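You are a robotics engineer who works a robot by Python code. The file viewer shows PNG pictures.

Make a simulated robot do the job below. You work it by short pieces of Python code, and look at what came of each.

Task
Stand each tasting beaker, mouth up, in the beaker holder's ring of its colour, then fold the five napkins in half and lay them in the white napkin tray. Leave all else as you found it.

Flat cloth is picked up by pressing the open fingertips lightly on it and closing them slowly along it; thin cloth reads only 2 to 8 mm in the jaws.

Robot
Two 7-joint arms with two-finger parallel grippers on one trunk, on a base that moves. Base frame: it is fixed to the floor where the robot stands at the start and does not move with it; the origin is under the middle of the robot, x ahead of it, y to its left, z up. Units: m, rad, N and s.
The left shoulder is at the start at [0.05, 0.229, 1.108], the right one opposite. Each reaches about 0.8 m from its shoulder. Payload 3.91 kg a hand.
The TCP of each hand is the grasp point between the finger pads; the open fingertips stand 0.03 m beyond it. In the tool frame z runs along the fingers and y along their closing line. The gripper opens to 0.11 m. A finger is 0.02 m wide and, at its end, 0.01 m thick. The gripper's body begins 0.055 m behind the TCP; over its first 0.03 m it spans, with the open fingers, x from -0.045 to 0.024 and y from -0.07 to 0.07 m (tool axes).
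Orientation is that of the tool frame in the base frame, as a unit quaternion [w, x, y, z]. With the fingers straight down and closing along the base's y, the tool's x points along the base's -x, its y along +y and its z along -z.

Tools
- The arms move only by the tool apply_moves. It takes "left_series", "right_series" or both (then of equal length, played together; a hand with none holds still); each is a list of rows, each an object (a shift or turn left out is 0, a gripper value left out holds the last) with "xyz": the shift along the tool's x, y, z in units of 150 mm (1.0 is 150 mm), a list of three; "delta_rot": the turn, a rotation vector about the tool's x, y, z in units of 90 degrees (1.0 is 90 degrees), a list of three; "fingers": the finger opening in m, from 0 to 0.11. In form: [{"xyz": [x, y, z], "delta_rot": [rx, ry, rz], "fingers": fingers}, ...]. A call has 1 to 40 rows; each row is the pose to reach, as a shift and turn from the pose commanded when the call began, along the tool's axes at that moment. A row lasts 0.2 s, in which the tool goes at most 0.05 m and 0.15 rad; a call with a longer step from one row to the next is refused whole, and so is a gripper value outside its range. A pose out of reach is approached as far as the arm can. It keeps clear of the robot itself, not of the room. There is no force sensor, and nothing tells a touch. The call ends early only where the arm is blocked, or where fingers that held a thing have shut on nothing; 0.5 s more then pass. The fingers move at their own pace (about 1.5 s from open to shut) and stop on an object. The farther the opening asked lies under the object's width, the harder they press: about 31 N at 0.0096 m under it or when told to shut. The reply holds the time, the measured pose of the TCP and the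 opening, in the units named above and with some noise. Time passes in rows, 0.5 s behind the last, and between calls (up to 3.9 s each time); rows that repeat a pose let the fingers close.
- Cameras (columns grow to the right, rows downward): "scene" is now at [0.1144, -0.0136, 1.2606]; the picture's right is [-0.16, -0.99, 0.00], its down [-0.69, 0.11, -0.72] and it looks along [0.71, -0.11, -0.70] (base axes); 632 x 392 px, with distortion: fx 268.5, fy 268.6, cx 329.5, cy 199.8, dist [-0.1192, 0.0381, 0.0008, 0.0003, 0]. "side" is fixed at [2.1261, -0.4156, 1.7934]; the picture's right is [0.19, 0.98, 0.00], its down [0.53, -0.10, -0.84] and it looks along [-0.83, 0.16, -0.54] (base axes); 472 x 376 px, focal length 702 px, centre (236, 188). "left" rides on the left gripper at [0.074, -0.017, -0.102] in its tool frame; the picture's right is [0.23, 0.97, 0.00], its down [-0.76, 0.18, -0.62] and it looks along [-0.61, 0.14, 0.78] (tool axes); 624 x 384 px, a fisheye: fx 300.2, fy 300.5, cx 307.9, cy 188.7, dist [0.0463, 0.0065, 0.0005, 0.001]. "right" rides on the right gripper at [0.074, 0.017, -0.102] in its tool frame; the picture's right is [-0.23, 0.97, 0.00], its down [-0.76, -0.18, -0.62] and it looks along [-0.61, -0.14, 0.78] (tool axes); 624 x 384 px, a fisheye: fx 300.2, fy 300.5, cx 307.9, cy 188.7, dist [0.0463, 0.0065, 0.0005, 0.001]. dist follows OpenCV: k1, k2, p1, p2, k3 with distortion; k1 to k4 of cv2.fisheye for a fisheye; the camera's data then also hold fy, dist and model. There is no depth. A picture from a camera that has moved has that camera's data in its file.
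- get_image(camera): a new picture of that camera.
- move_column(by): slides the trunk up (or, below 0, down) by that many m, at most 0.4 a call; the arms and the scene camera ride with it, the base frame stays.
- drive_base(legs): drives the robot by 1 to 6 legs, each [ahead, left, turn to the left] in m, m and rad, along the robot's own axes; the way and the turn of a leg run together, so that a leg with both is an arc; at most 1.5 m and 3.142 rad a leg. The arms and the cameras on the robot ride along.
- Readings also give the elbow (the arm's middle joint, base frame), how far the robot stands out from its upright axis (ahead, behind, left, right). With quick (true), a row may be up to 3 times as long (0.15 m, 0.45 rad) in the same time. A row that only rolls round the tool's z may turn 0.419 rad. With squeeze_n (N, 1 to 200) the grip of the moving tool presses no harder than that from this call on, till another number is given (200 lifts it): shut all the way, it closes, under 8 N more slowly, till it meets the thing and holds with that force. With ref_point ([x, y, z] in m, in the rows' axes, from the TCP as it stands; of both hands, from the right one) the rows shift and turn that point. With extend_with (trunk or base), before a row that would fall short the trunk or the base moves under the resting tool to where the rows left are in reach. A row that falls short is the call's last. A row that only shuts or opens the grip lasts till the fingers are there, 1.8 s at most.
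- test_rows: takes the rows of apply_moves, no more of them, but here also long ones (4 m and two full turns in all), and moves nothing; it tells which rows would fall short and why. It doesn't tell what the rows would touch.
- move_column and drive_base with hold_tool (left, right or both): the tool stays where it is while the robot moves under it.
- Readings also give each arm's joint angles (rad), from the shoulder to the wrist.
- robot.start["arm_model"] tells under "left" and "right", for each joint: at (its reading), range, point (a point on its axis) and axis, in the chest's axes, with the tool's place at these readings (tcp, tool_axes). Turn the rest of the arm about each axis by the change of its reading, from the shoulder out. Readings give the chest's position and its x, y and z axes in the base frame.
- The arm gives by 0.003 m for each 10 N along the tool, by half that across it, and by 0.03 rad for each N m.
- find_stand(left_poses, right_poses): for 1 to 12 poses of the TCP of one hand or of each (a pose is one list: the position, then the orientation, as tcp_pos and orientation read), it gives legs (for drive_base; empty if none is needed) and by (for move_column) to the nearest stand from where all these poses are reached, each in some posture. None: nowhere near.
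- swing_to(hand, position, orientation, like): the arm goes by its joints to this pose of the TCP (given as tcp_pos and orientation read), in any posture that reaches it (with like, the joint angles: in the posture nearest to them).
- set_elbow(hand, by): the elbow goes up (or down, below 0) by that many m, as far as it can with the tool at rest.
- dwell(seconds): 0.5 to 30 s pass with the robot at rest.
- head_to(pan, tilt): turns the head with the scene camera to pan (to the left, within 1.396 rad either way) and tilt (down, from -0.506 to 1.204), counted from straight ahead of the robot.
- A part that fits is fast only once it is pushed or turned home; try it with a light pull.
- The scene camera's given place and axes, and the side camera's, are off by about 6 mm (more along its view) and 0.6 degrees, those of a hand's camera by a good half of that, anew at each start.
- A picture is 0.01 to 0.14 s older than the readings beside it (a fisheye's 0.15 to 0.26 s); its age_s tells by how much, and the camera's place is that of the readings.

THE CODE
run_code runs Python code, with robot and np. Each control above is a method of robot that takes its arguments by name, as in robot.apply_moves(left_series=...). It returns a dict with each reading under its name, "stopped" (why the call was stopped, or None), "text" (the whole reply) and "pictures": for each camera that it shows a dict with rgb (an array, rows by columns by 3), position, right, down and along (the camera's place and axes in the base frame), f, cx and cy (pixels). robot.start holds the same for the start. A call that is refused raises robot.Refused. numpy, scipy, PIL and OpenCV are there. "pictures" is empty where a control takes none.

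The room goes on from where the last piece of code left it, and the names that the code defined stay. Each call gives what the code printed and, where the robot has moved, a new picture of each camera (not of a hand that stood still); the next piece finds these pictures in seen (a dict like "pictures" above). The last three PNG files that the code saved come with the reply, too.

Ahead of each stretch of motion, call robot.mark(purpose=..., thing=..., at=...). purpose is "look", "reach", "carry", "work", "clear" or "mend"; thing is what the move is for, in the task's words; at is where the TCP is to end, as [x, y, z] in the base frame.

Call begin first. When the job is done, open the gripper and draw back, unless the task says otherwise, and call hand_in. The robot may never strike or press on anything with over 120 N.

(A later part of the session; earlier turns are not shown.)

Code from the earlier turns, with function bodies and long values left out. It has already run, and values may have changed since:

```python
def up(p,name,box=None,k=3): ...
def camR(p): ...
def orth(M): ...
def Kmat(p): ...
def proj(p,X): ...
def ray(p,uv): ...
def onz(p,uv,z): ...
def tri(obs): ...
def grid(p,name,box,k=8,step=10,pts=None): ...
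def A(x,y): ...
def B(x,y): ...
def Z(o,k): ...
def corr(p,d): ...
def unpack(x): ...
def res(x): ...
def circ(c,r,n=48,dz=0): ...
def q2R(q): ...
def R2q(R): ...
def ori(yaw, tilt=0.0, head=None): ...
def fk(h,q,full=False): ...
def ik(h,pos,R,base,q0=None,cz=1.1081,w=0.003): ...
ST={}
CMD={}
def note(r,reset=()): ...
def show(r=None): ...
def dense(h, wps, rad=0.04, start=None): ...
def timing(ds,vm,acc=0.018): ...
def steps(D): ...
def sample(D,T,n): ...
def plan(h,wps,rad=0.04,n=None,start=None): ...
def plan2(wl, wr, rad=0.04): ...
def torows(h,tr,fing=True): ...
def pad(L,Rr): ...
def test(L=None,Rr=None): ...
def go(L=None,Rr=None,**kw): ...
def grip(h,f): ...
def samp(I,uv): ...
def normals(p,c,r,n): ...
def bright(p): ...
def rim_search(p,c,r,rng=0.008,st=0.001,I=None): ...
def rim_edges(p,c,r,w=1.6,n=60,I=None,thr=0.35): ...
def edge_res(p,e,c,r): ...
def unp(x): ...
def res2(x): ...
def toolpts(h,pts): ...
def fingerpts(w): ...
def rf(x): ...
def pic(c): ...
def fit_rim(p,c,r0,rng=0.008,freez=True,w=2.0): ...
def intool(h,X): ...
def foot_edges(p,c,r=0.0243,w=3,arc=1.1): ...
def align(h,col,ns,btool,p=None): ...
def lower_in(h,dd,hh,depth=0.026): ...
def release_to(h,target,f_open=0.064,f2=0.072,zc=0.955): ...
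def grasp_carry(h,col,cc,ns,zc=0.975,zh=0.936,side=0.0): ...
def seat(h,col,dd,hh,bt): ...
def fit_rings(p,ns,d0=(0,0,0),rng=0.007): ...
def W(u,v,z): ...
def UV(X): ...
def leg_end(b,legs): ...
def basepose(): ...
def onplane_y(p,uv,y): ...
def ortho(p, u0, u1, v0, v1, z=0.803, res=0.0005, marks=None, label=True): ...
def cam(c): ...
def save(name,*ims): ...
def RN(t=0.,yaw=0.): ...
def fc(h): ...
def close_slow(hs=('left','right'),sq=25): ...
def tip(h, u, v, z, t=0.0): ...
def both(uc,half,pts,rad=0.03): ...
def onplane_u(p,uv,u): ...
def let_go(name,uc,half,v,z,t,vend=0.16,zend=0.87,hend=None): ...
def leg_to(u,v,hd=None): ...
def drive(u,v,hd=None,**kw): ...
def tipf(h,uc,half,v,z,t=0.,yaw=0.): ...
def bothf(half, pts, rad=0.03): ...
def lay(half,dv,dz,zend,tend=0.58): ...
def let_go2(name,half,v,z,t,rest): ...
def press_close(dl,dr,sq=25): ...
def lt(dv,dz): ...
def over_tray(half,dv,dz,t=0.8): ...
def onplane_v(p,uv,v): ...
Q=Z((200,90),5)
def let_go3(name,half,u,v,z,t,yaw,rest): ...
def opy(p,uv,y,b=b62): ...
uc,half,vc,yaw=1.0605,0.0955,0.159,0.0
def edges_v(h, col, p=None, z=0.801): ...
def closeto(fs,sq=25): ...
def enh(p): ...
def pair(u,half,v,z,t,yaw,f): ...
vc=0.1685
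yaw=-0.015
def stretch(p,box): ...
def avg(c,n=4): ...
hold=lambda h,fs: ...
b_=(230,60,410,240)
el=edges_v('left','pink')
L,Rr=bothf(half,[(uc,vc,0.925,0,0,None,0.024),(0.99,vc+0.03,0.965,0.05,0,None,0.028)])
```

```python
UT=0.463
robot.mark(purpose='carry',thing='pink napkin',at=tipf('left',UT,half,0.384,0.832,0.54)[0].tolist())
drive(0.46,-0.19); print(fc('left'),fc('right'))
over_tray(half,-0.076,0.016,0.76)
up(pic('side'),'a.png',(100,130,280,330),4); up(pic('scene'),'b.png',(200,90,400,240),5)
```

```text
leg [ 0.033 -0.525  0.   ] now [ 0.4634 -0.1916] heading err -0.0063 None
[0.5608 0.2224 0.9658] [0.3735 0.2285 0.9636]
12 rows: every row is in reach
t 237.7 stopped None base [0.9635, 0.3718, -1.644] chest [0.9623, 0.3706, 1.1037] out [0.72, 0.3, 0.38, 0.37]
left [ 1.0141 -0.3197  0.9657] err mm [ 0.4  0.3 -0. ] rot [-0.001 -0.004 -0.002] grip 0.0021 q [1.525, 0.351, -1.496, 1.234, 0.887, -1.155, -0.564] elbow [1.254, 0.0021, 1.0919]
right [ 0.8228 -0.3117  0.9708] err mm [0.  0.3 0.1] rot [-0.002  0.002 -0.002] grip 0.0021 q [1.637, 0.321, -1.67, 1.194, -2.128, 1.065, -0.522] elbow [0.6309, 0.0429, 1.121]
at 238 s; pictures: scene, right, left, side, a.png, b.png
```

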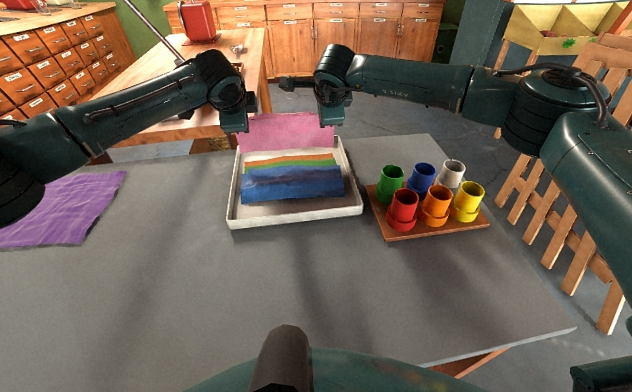

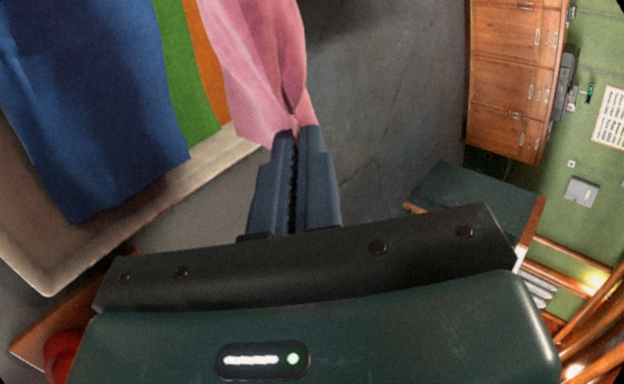

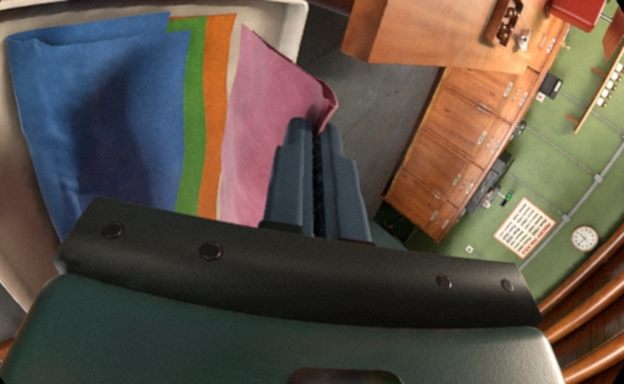

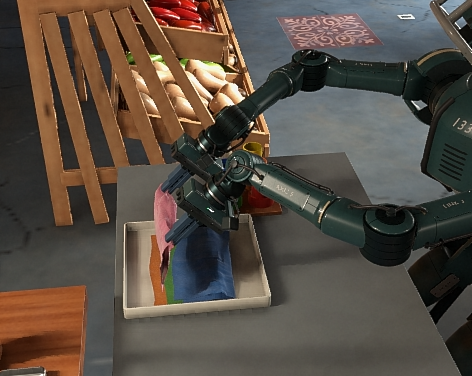

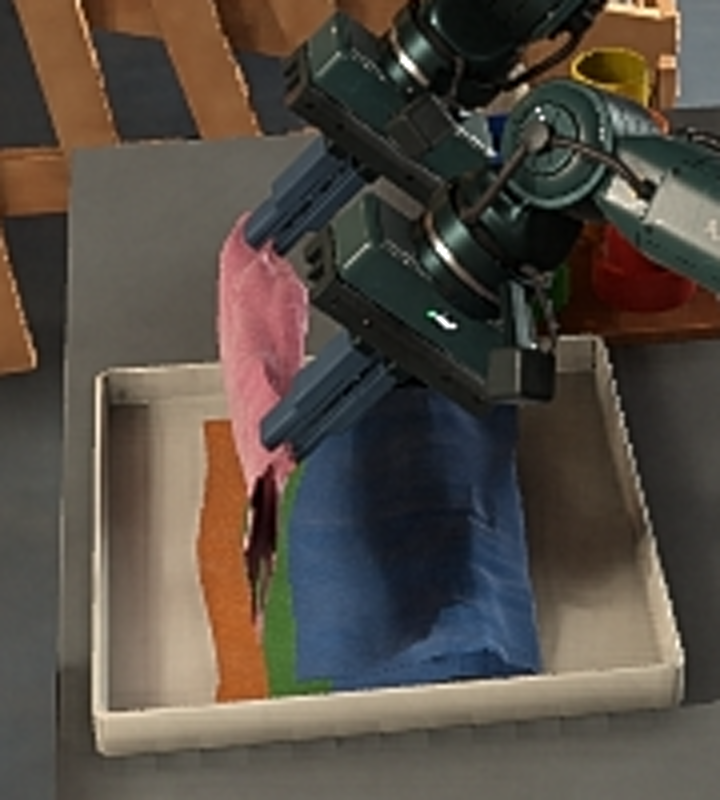

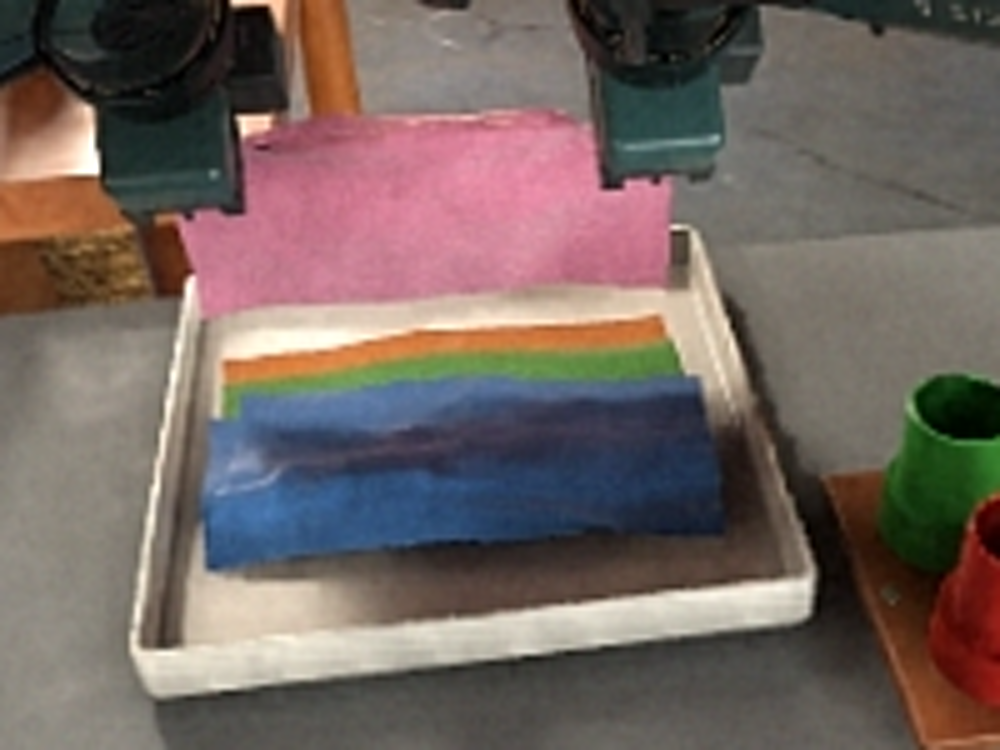

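```python
sc=pic('scene')
c1=onplane_v(sc,[Q(205,317),Q(667,287)],0.53)
tr_=UV(onz(sc,[Q(192,277),Q(692,227),Q(136,650),Q(815,578)],0.828)); print(c1,tr_)
UT=float(np.clip(UT+tr_[:,0].mean()-c1[:,0].mean(),0.456,0.47)); print(UT)
robot.mark(purpose='carry',thing='pink napkin',at=tipf('left',UT,half,0.384,0.833,0.54)[0].tolist())
lay(half,-0.078,0.017,0.833,0.54)
up(pic('side'),'a.png',(100,160,300,330),5)
```

```text
[[0.5852 0.53   0.8537]
 [0.3396 0.53   0.8453]] [[0.6049 0.6119 0.828 ]
 [0.309  0.6173 0.828 ]
 [0.6045 0.3224 0.828 ]
 [0.3091 0.3193 0.828 ]]
0.45748671825531984
12 rows: every row is in reach
t 240.9 stopped None base [0.9634, 0.3718, -1.644] chest [0.9623, 0.3708, 1.1033] out [0.58, 0.3, 0.42, 0.42]
left [ 1.0176 -0.1905  0.8567] err mm [ 1.3 -0.3 -0. ] rot [-0.003  0.001 -0.002] grip 0.0021 q [1.372, 0.508, -1.578, 1.677, 0.869, -1.302, -0.295] elbow [1.3009, 0.021, 1.048]
right [ 0.8257 -0.1819  0.8617] err mm [ 0.2  0.2 -0. ] rot [0.002 0.001 0.   ] grip 0.0021 q [1.524, 0.503, -1.756, 1.663, -2.164, 1.192, -0.251] elbow [0.579, 0.0662, 1.0861]
at 241 s; pictures: scene, right, left, side, a.png
```

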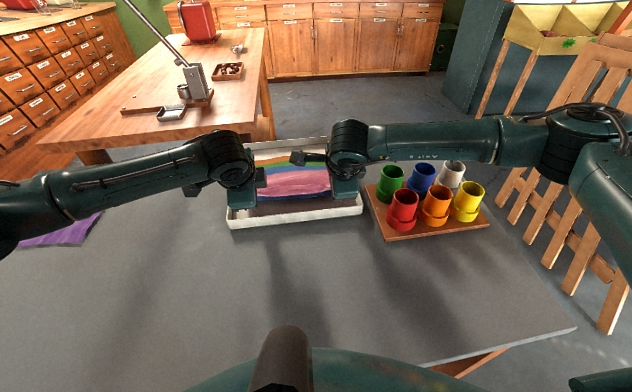

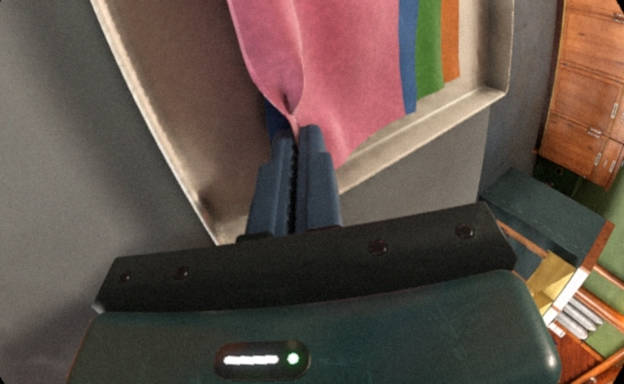

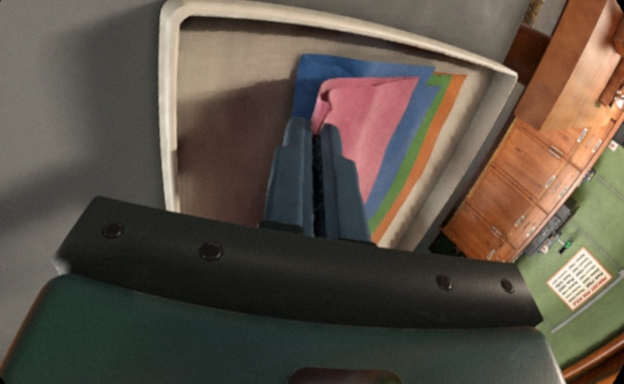

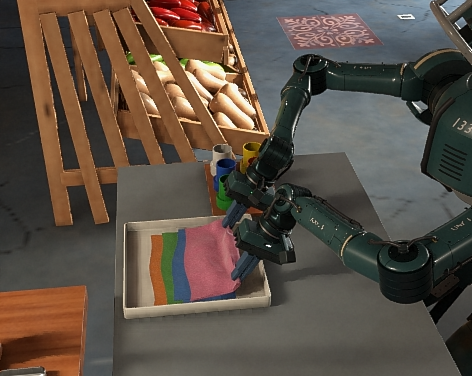

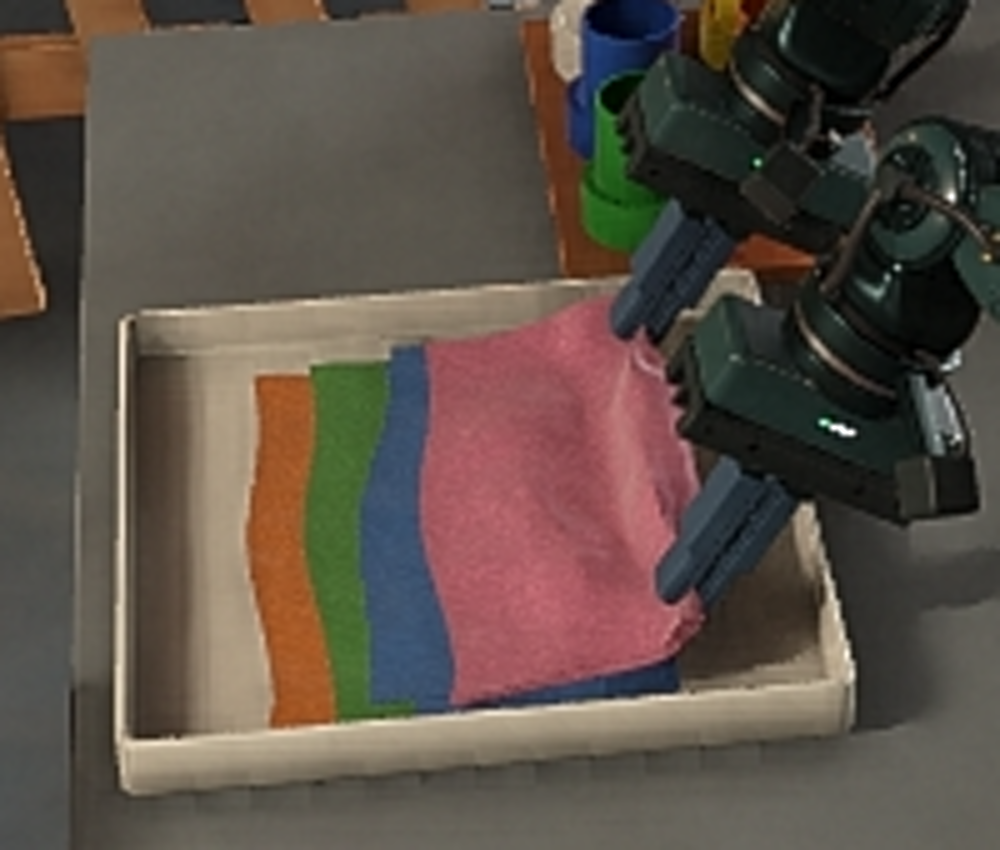

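```python
let_go3('pink napkin',half,UT,0.384,0.833,0.54,0.0,[(0.475,0.36,0.90,0.2,0,0.04,0.03)])
sd=pic('side'); up(sd,'a.png',(100,190,300,330),5)
save('b.png',ortho(sd,0.28,0.66,0.28,0.66,z=0.82),ortho(pic('scene'),0.28,0.66,0.28,0.66,z=0.82))
```

```text
0.0241 0.0241
8 rows: every row is in reach
t 243.8 stopped None base [0.9634, 0.3718, -1.644] chest [0.9623, 0.3707, 1.1034] out [0.59, 0.3, 0.42, 0.39]
left [ 1.0351 -0.1766  0.9277] err mm [0.4 0.2 0.3] rot [-0.002  0.002  0.002] grip 0.0397 q [1.51, 0.49, -1.452, 1.529, 1.34, -1.555, -0.536] elbow [1.296, 0.014, 1.089]
right [ 0.8445 -0.1677  0.9331] err mm [0.6 1.  0.7] rot [-0.     0.002  0.003] grip 0.0395 q [1.635, 0.4, -1.614, 1.459, -1.686, 1.463, -0.513] elbow [0.6081, 0.0519, 1.121]
at 244 s; pictures: scene, right, left, side, a.png, b.png
```

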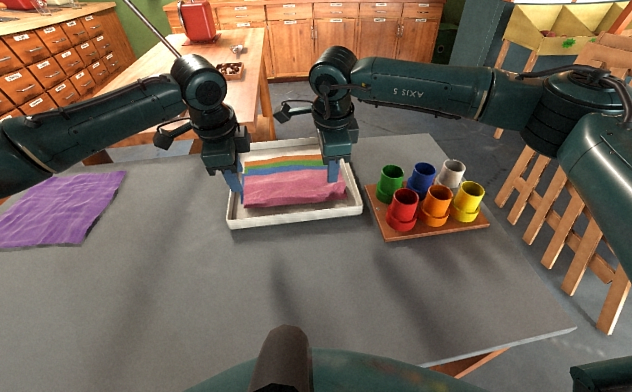

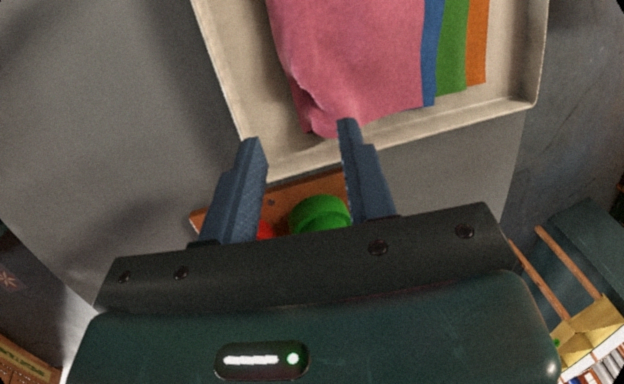

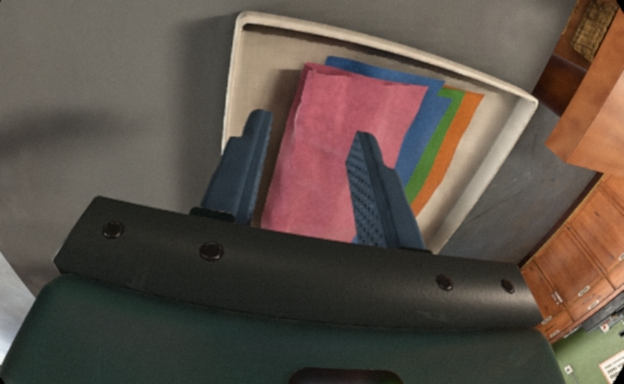

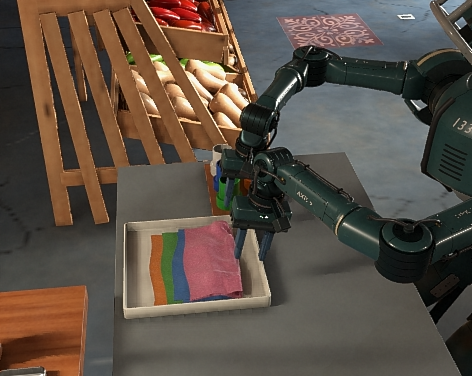

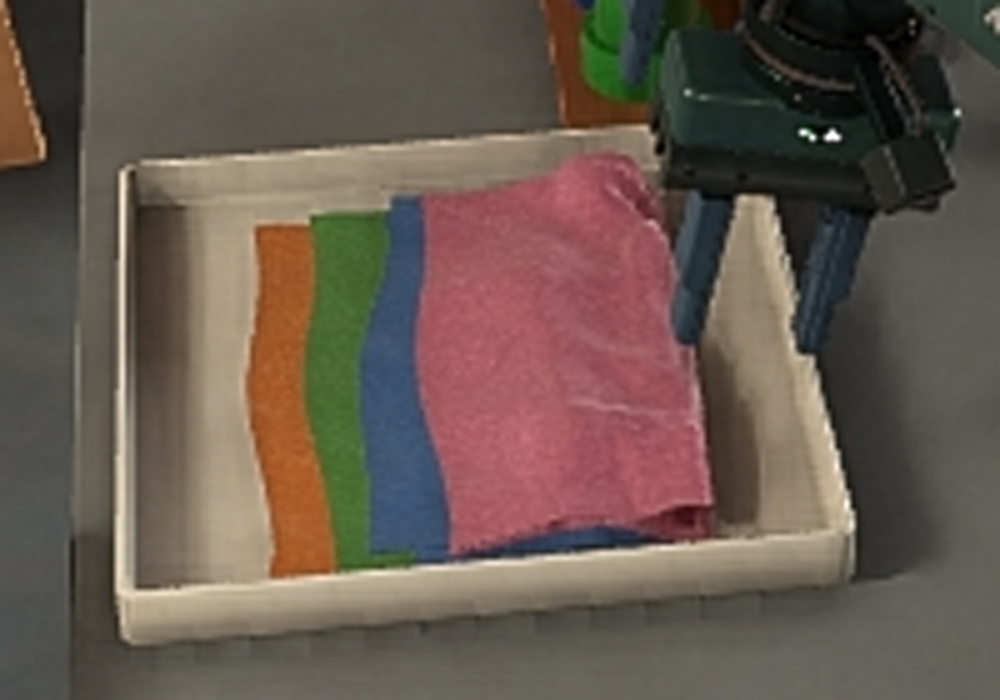

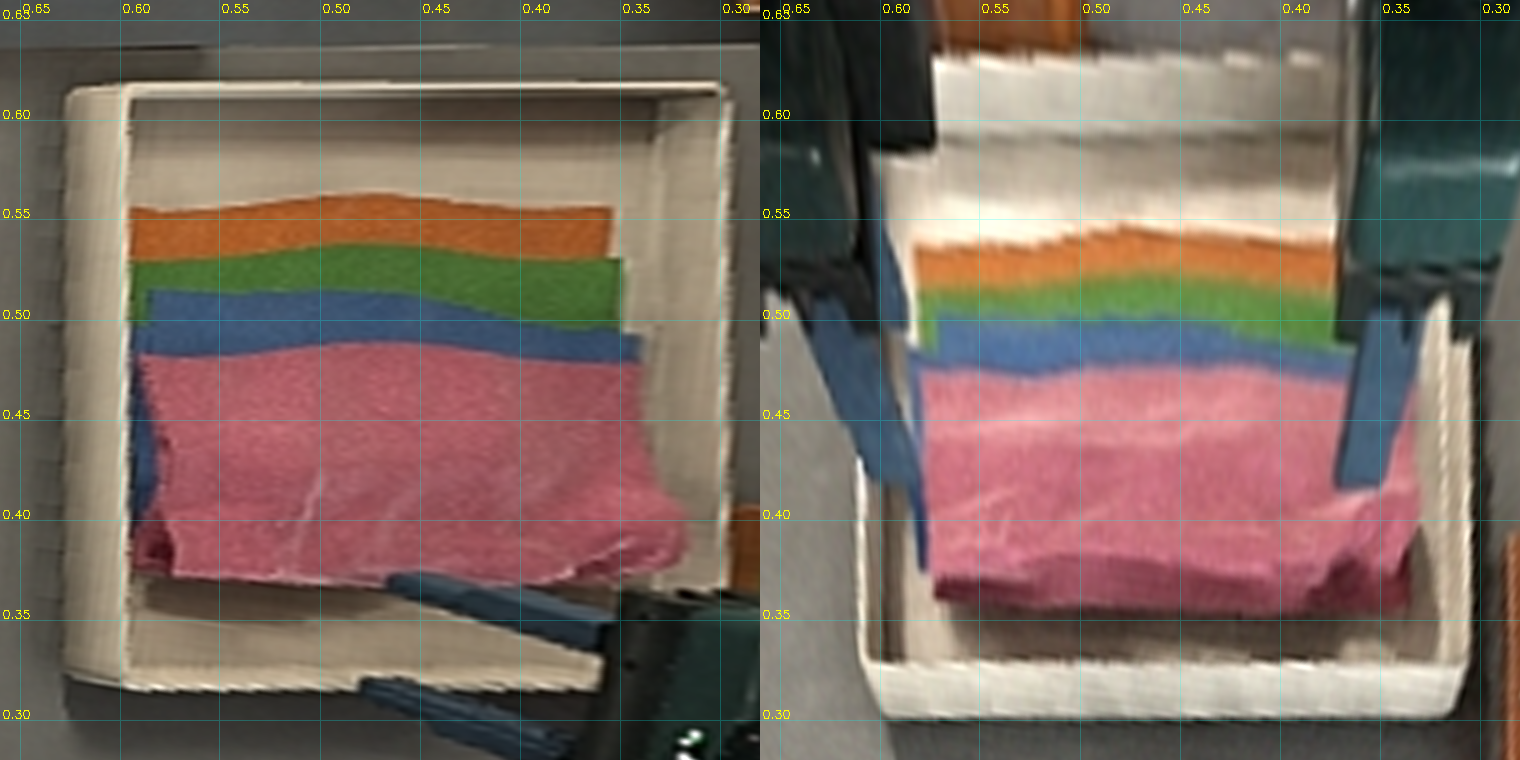

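```python
sc=pic('scene'); pr=pic('right'); pl=pic('left'); PK={'scene':sc,'right':pr,'left':pl,'side':sd}
X,e=tri([(sd,np.array([221.5,220.6])),(pr,np.array([328,137.]))]); print(UV(X),e)
robot.mark(purpose='reach',thing='purple napkin',at=W(1.14,0.39,0.83).tolist())
drive(0.968,-0.228); show()
PG={c:pic(c) for c in('left','right','scene')}
print(fc('left'),fc('right'))
save('a.png',*[ortho(PG[c],0.90,1.22,0.3,0.62,res=0.0007) for c in('left','right','scene')])
```

```text
[0.3446 0.3867 0.8363] [array([1.4, 0.5]), array([4.3, 0.7])]
leg [-0.039  0.504  0.   ] now [ 0.9683 -0.2279] heading err -0.0003 None
t 248.8 stopped None base [1.4667, 0.3763, -1.638] chest [1.4681, 0.375, 1.1033] out [0.59, 0.3, 0.42, 0.39]
left [ 1.5445 -0.1716  0.9277] err mm [0. 0. 0.] rot [0. 0. 0.] grip 0.0397 q [1.51, 0.49, -1.452, 1.531, 1.339, -1.555, -0.534] elbow [1.8041, 0.0201, 1.0891]
right [ 1.3537 -0.1644  0.9326] err mm [0. 0. 0.] rot [0. 0. 0.] grip 0.0395 q [1.635, 0.401, -1.614, 1.461, -1.688, 1.461, -0.511] elbow [1.116, 0.0538, 1.1212]
[1.0784 0.3154 0.9007] [0.891  0.3239 0.8992]
at 249 s; pictures: scene, right, left, side, a.png
```

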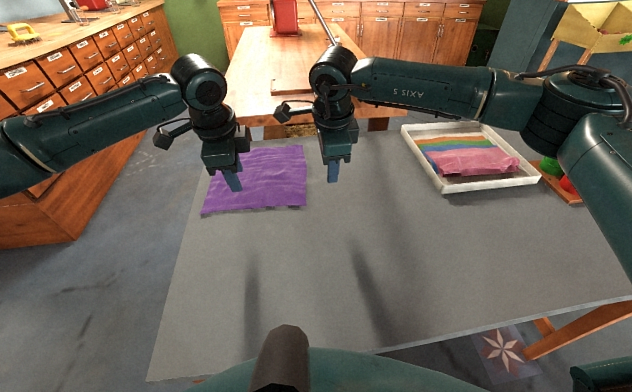

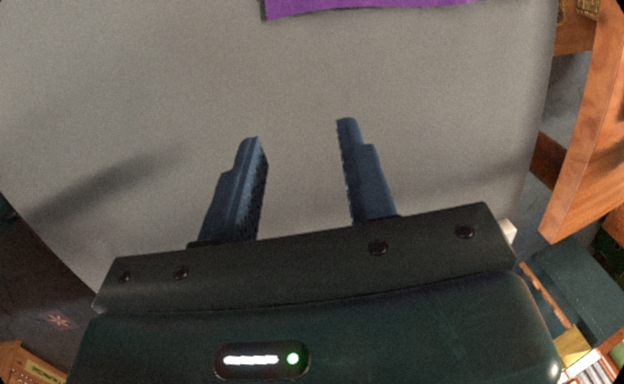

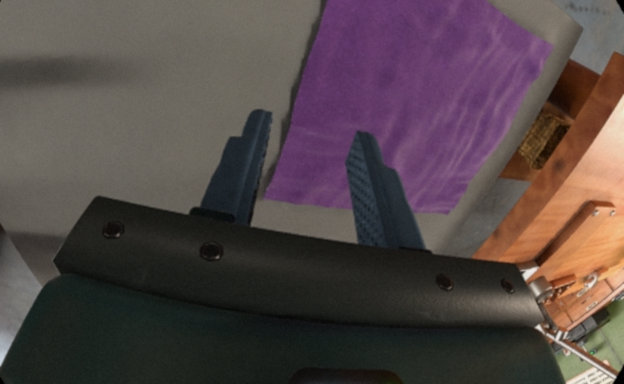

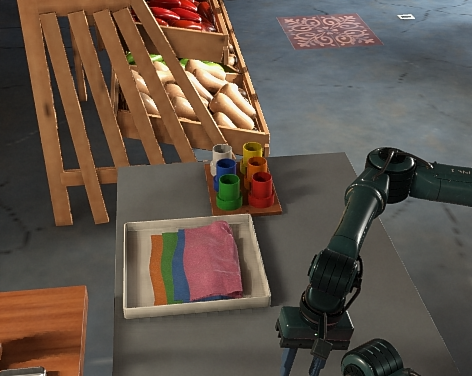

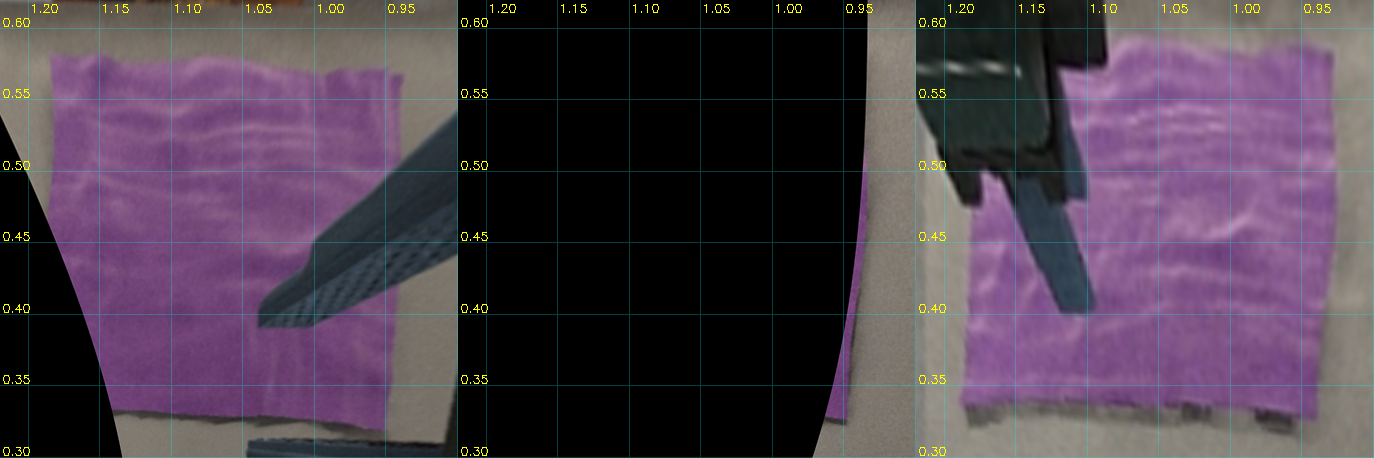

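```python
uc=1.064; tt=0.2
def wp(h,u,v,z,t,yaw=0,f=None,vm=None,dz=0): 
    p,R=tipf(h,u,half,v,z+dz,t,yaw); return (p,R,f,vm)
zc=0.8064
L,Rr=plan2([wp('left',uc,0.40,0.84,tt,0,0.04,0.035),wp('left',uc,0.40,zc+0.008,tt,0,0.04,0.02),wp('left',uc,0.40,zc-0.0047,tt,0,0.04,0.006)],
           [wp('right',uc,0.40,0.84,tt,0,0.04,0.035),wp('right',uc,0.40,zc+0.010,tt,0,0.04,0.02),wp('right',uc,0.40,zc-0.0028,tt,0,0.04,0.006)],rad=0.012)
r=test(L,Rr); assert 'every row' in r['text']
robot.mark(purpose='reach',thing='purple napkin',at=L[-1][0].tolist())
go(L,Rr); show()
```

```text
9 rows: every row is in reach
t 251.0 stopped None base [1.4668, 0.3764, -1.638] chest [1.4683, 0.3755, 1.1035] out [0.66, 0.3, 0.42, 0.3]
left [ 1.6204 -0.2534  0.83  ] err mm [0.4 0.4 0.9] rot [0.002 0.    0.005] grip 0.0397 q [1.353, 0.475, -1.466, 1.115, 1.272, -1.332, -0.908] elbow [1.7999, 0.0251, 1.0439]
right [ 1.4295 -0.2455  0.8372] err mm [0.3 0.2 1.2] rot [-0.003 -0.002 -0.001] grip 0.0393 q [1.452, -0.054, -1.655, 0.707, -1.733, 1.285, -0.77] elbow [1.254, 0.032, 1.0651]
at 251 s; pictures: scene, right, left, side
```

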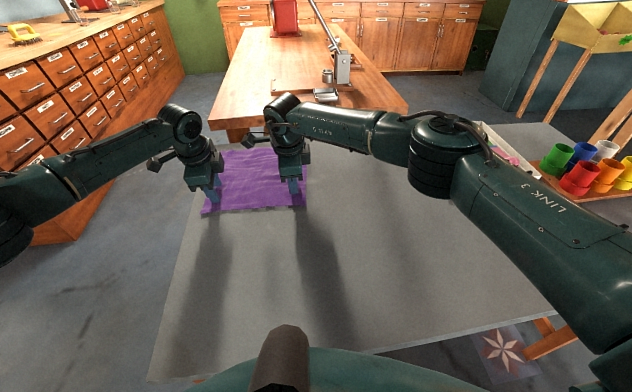

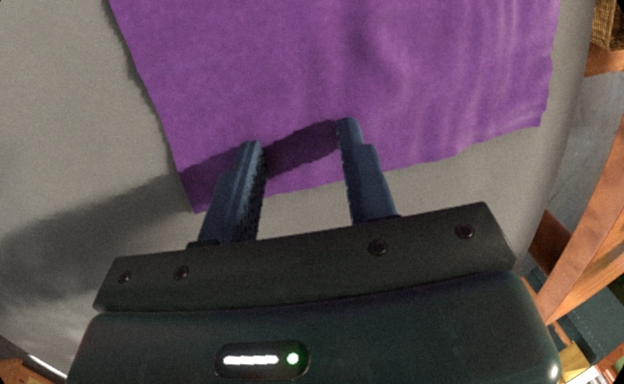

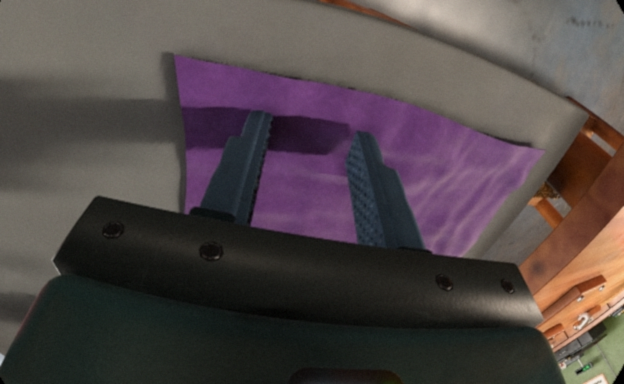

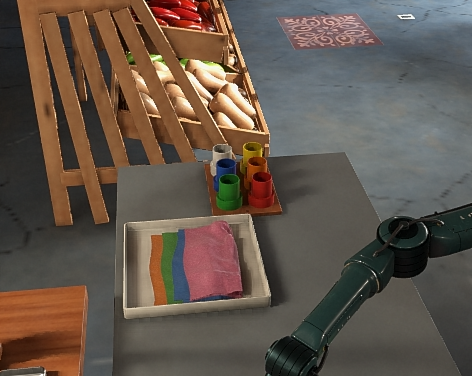

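```python
u2=0.995
L,Rr=plan2([wp('left',uc,0.398,zc-0.0055,tt,0,None,0.01),wp('left',u2,0.20,zc-0.004,tt,0,None,0.022)],
           [wp('right',uc,0.398,zc-0.0034,tt,0,None,0.01),wp('right',u2,0.20,zc-0.003,tt,0,None,0.022)],rad=0.002)
r=test(L,Rr); assert 'every row' in r['text']
robot.mark(purpose='work',thing='purple napkin',at=L[-1][0].tolist())
go(L,Rr); show()
PG={c:pic(c) for c in('left','right','scene')}
print(fc('left'),fc('right'))
save('a.png',*[ortho(PG[c],0.83,1.15,0.1,0.42,z=0.802,marks=[fc(c)[:2]]) for c in('left','right')])
save('b.png',ortho(PG['scene'],0.83,1.15,0.1,0.42,z=0.802))
```

```text
11 rows: every row is in reach
t 253.6 stopped None base [1.4668, 0.3763, -1.638] chest [1.4683, 0.3755, 1.1036] out [0.47, 0.3, 0.47, 0.42]
left [ 1.5643 -0.0504  0.8324] err mm [ 0.5 -0.6  2.6] rot [-0.     0.004  0.004] grip 0.0391 q [1.302, 0.686, -1.552, 2.023, 1.122, -1.48, -0.211] elbow [1.8591, 0.056, 1.037]
right [ 1.3741 -0.0415  0.8381] err mm [1.2 0.3 2.3] rot [-0.001 -0.    -0.001] grip 0.0391 q [1.494, 0.494, -1.747, 1.934, -1.913, 1.379, -0.075] elbow [1.0892, 0.0669, 1.0788]
[1.0905 0.1931 0.8054] [0.9037 0.2    0.8047]
at 254 s; pictures: scene, right, left, side, a.png, b.png
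```

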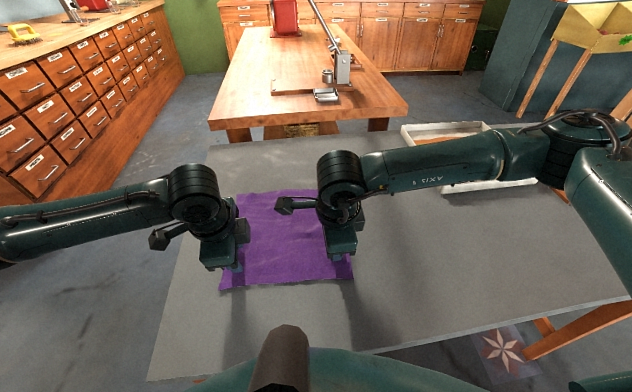

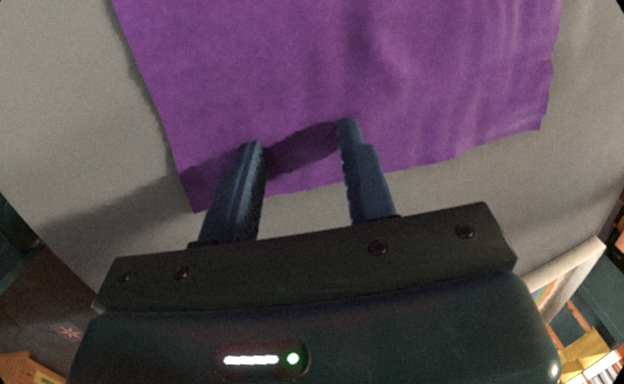

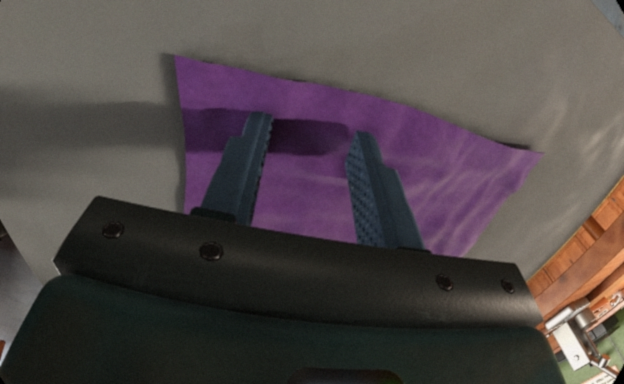

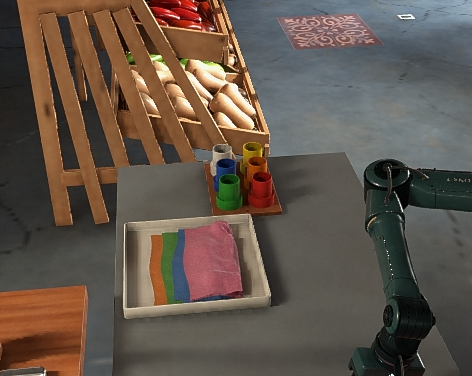

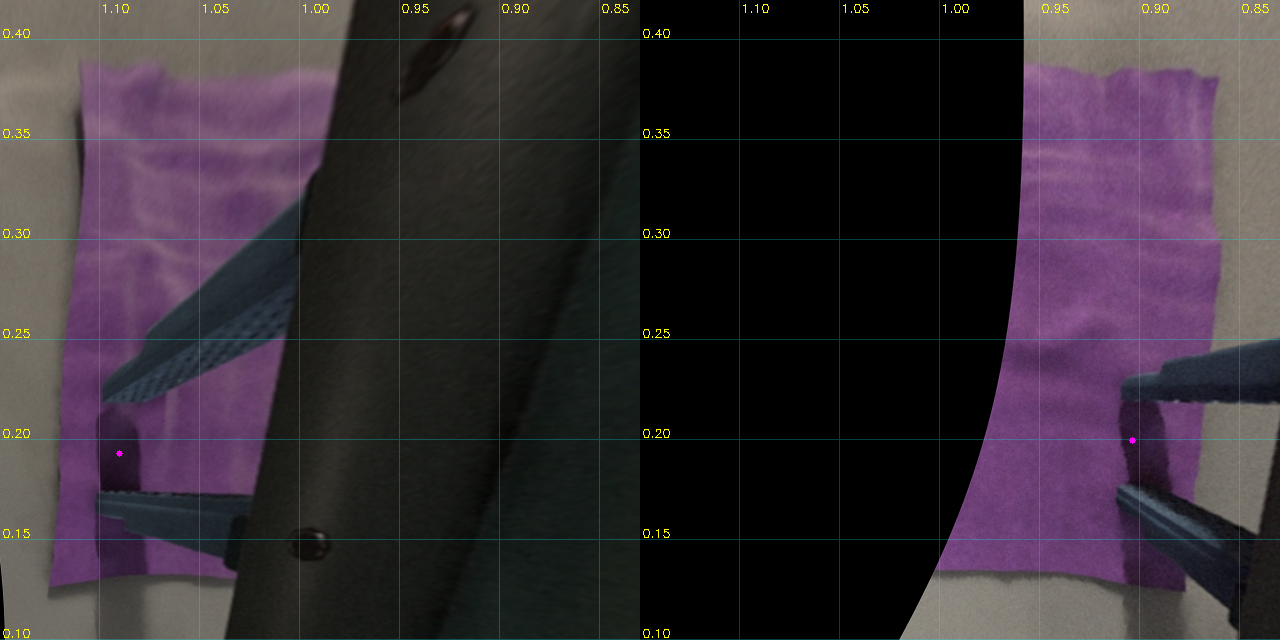

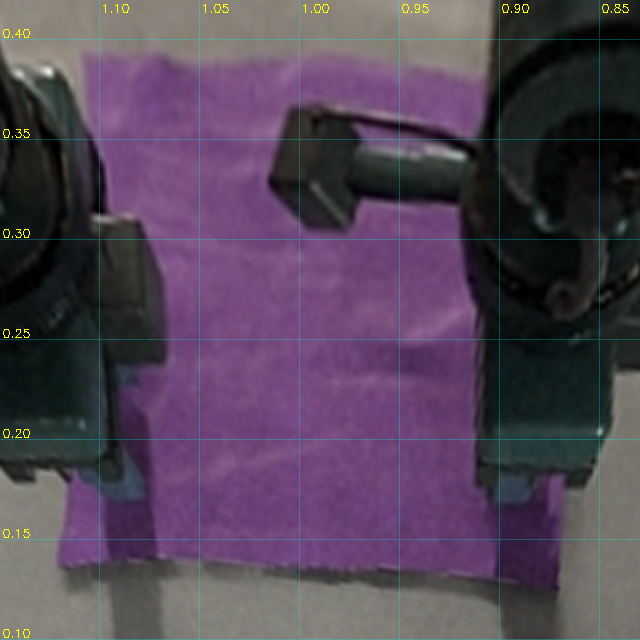

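```python
half=0.096; uc,vc,yaw,tt=0.988,0.26,-0.05,-0.01
L,Rr=plan2([wp('left',u2,0.203,0.826,0.17,0,0.042,0.015),wp('left',uc,vc,0.824,tt,yaw,0.042,0.025),wp('left',uc,vc,0.7972,tt,yaw,0.042,0.008)],
           [wp('right',u2,0.203,0.826,0.17,0,0.042,0.015),wp('right',uc,vc,0.824,tt,yaw,0.042,0.025),wp('right',uc,vc,0.7978,tt,yaw,0.042,0.008)],rad=0.014)
r=test(L,Rr); assert 'every row' in r['text']
robot.mark(purpose='reach',thing='purple napkin',at=L[-1][0].tolist())
go(L,Rr); show()
print(edges_v('left','purple'),edges_v('right','purple'))
save('a.png',*[ortho(pic(c),0.83,1.15,0.1,0.42,z=0.801,marks=[fc(c)[:2]]) for c in('left','right')])
```

```text
8 rows: every row is in reach
t 255.6 stopped None base [1.4668, 0.3764, -1.638] chest [1.4685, 0.3755, 1.1035] out [0.55, 0.3, 0.43, 0.4]
left [ 1.5533 -0.1202  0.8261] err mm [0.6 0.1 0.9] rot [-0.002  0.001  0.001] grip 0.0422 q [1.34, 0.513, -1.524, 1.55, 1.381, -1.506, -0.581] elbow [1.8108, 0.03, 1.041]
right [ 1.3618 -0.1023  0.8331] err mm [0.2 0.4 2.3] rot [-0.006  0.001  0.001] grip 0.042 q [1.466, 0.415, -1.682, 1.532, -1.658, 1.417, -0.394] elbow [1.1121, 0.057, 1.071]
[-0.127  0.124] [-0.1295  0.127 ]
at 256 s; pictures: scene, right, left, side, a.png
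```

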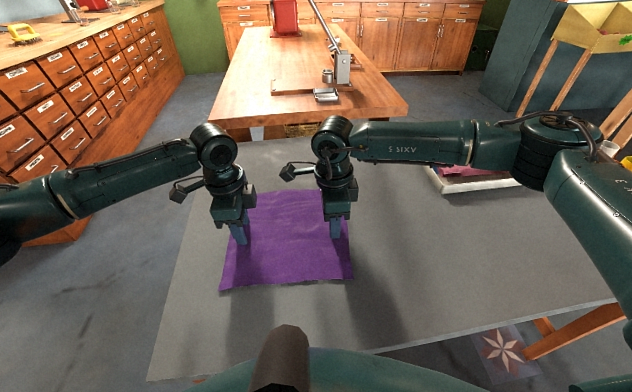

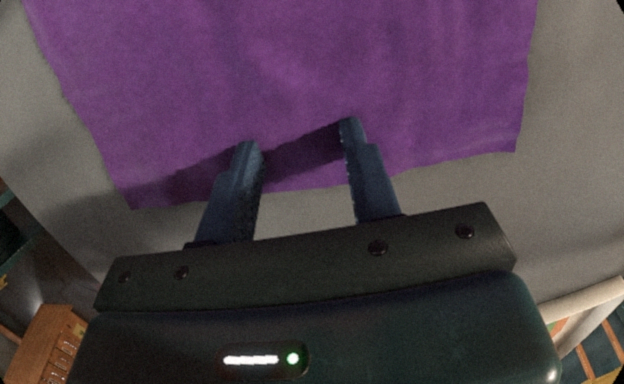

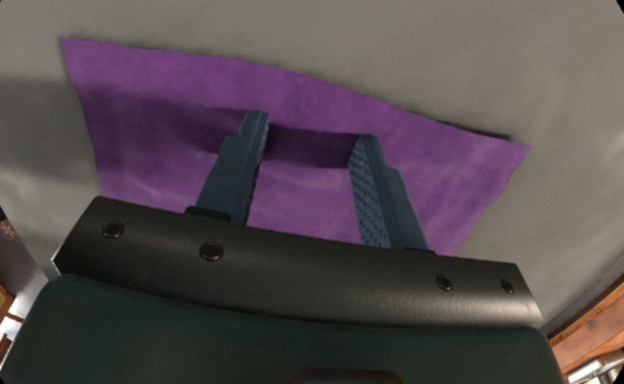

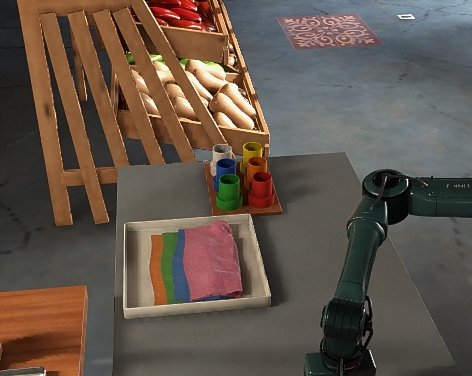

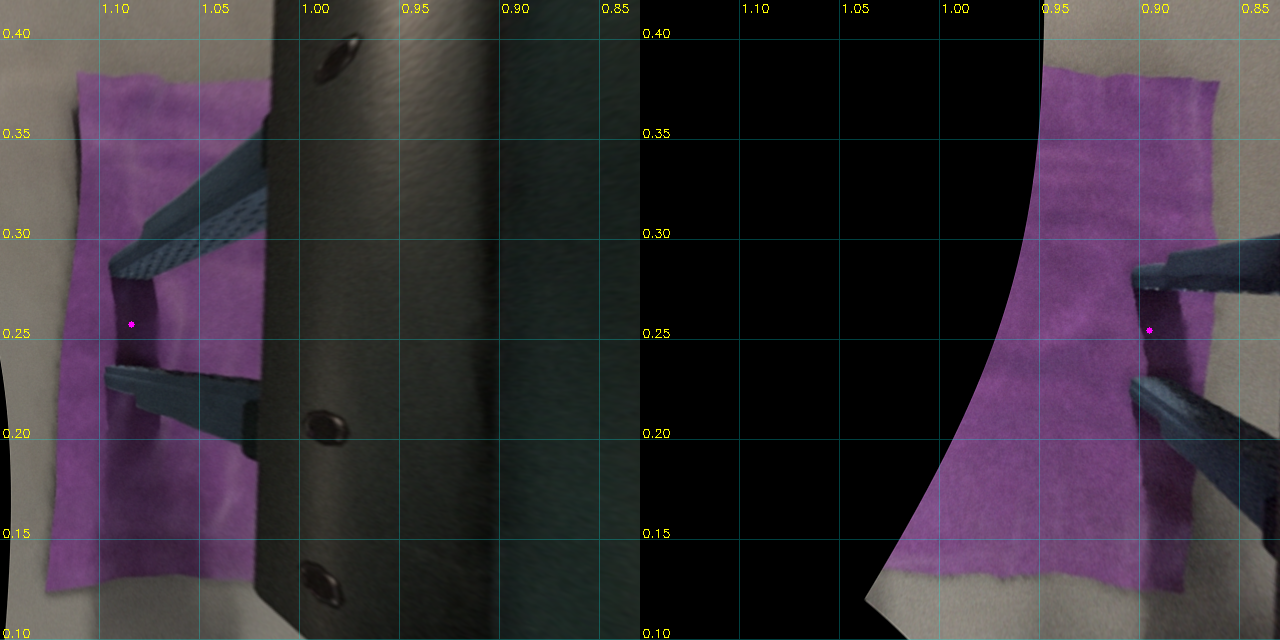

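```python
robot.mark(purpose='work',thing='purple napkin',at=CMD['left'][0].tolist())
fs=[0.042,0.036,0.030,0.024,0.018]
go([(CMD['left'][0]-[0,0,0.001],CMD['left'][1],f) for f in fs],hold('right',fs),squeeze_n=25); show()
el,er=edges_v('left','purple'),edges_v('right','purple'); print(el,er)
up(np.hstack([pic('left')['rgb'][:260,40:560],pic('right')['rgb'][:260,60:580]]),'a.png',None,1.5)
if abs(el.sum())<0.006 and abs(er.sum())<0.006:
    closeto([0.012,0.006,0.0]); show()
    el,er=edges_v('left','purple'),edges_v('right','purple'); print(el,er)
    up(np.hstack([pic('left')['rgb'][:260,40:560],pic('right')['rgb'][:260,60:580]]),'b.png',None,1.5)
```

```text
t 267.1 stopped None base [1.4668, 0.3764, -1.638] chest [1.4685, 0.3755, 1.1033] out [0.55, 0.3, 0.42, 0.4]
left [ 1.5529 -0.1204  0.8259] err mm [ 0.2 -0.1  1.7] rot [-0.006 -0.005 -0.001] grip 0.016 q [1.34, 0.511, -1.525, 1.552, 1.374, -1.508, -0.578] elbow [1.81, 0.0301, 1.04]
right [ 1.3622 -0.1027  0.8331] err mm [ 0.6 -0.   2.3] rot [-0.002 -0.001  0.001] grip 0.0158 q [1.466, 0.414, -1.679, 1.527, -1.653, 1.417, -0.398] elbow [1.1119, 0.0569, 1.0701]
[-0.1165  0.113 ] [-0.1257  0.114 ]
at 267 s; pictures: scene, right, left, side, a.png
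```

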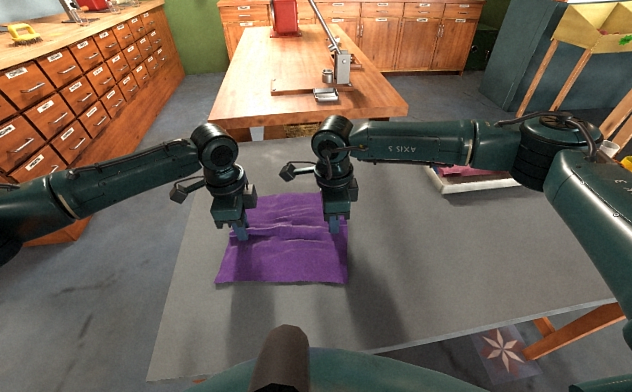

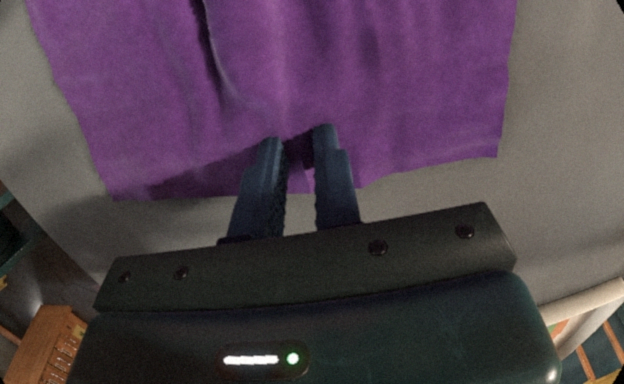

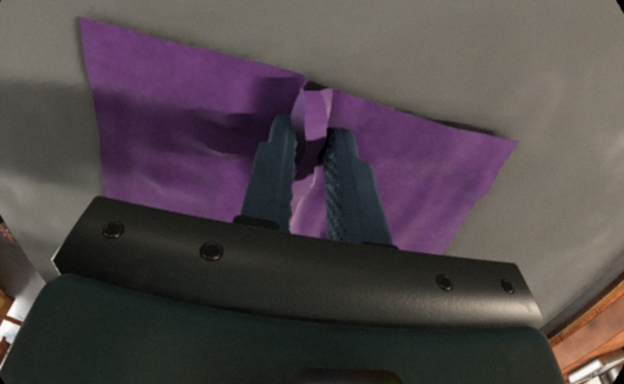

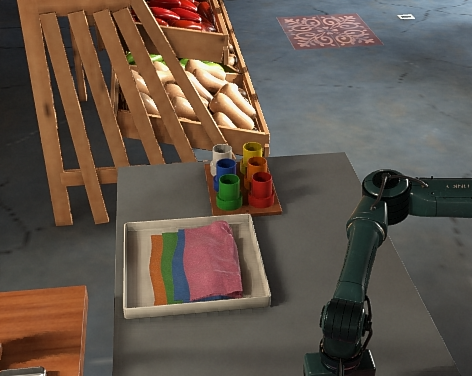

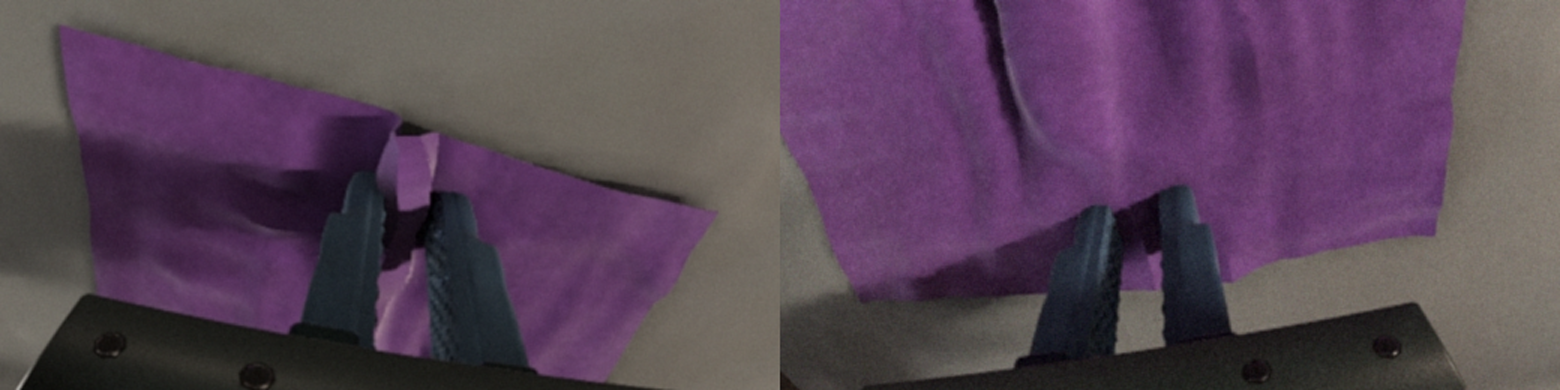

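```python
vr=vc-0.006
robot.mark(purpose='mend',thing='purple napkin',at=tipf('right',uc,half,vr,0.7978,0.0,yaw)[0].tolist())
Rr=[(*tipf('right',uc,half,vc,0.806,-0.008,yaw),0.018),(*tipf('right',uc,half,vr+0.002,0.808,-0.002,yaw),0.03),(*tipf('right',uc,half,vr,0.803,0.001,yaw),0.03),(*tipf('right',uc,half,vr,0.7978,0.001,yaw),0.03)]
go(hold('left',[0.011,0.006,0.0,0.0]),Rr,squeeze_n=25); show()
el,er=edges_v('left','purple'),edges_v('right','purple'); print(el,er)
up(np.hstack([pic('left')['rgb'][:260,40:560],pic('right')['rgb'][:260,60:580]]),'a.png',None,1.5)
if abs(er.sum())<0.005:
    go(Rr=hold('right',[0.024,0.018]),squeeze_n=25)
    er=edges_v('right','purple'); print(ST['right_grip_width'],er)
    up(pic('right'),'b.png',(60,0,580,260),2)
```

```text
t 268.1 stopped None base [1.4668, 0.3764, -1.638] chest [1.4685, 0.3755, 1.1034] out [0.55, 0.3, 0.43, 0.4]
left [ 1.5528 -0.1197  0.8259] err mm [0.1 0.6 1.7] rot [-0.004 -0.001 -0.001] grip 0.0019 q [1.339, 0.513, -1.522, 1.555, 1.374, -1.506, -0.578] elbow [1.8111, 0.0301, 1.0399]
right [ 1.3622 -0.0958  0.8327] err mm [0.1 0.5 1.9] rot [-0.003 -0.002  0.001] grip 0.0298 q [1.466, 0.428, -1.682, 1.569, -1.669, 1.412, -0.367] elbow [1.1079, 0.0589, 1.0711]
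[-0.1117  0.1105] [-0.1052  0.1203]
at 268 s; pictures: scene, right, left, side, a.png
```

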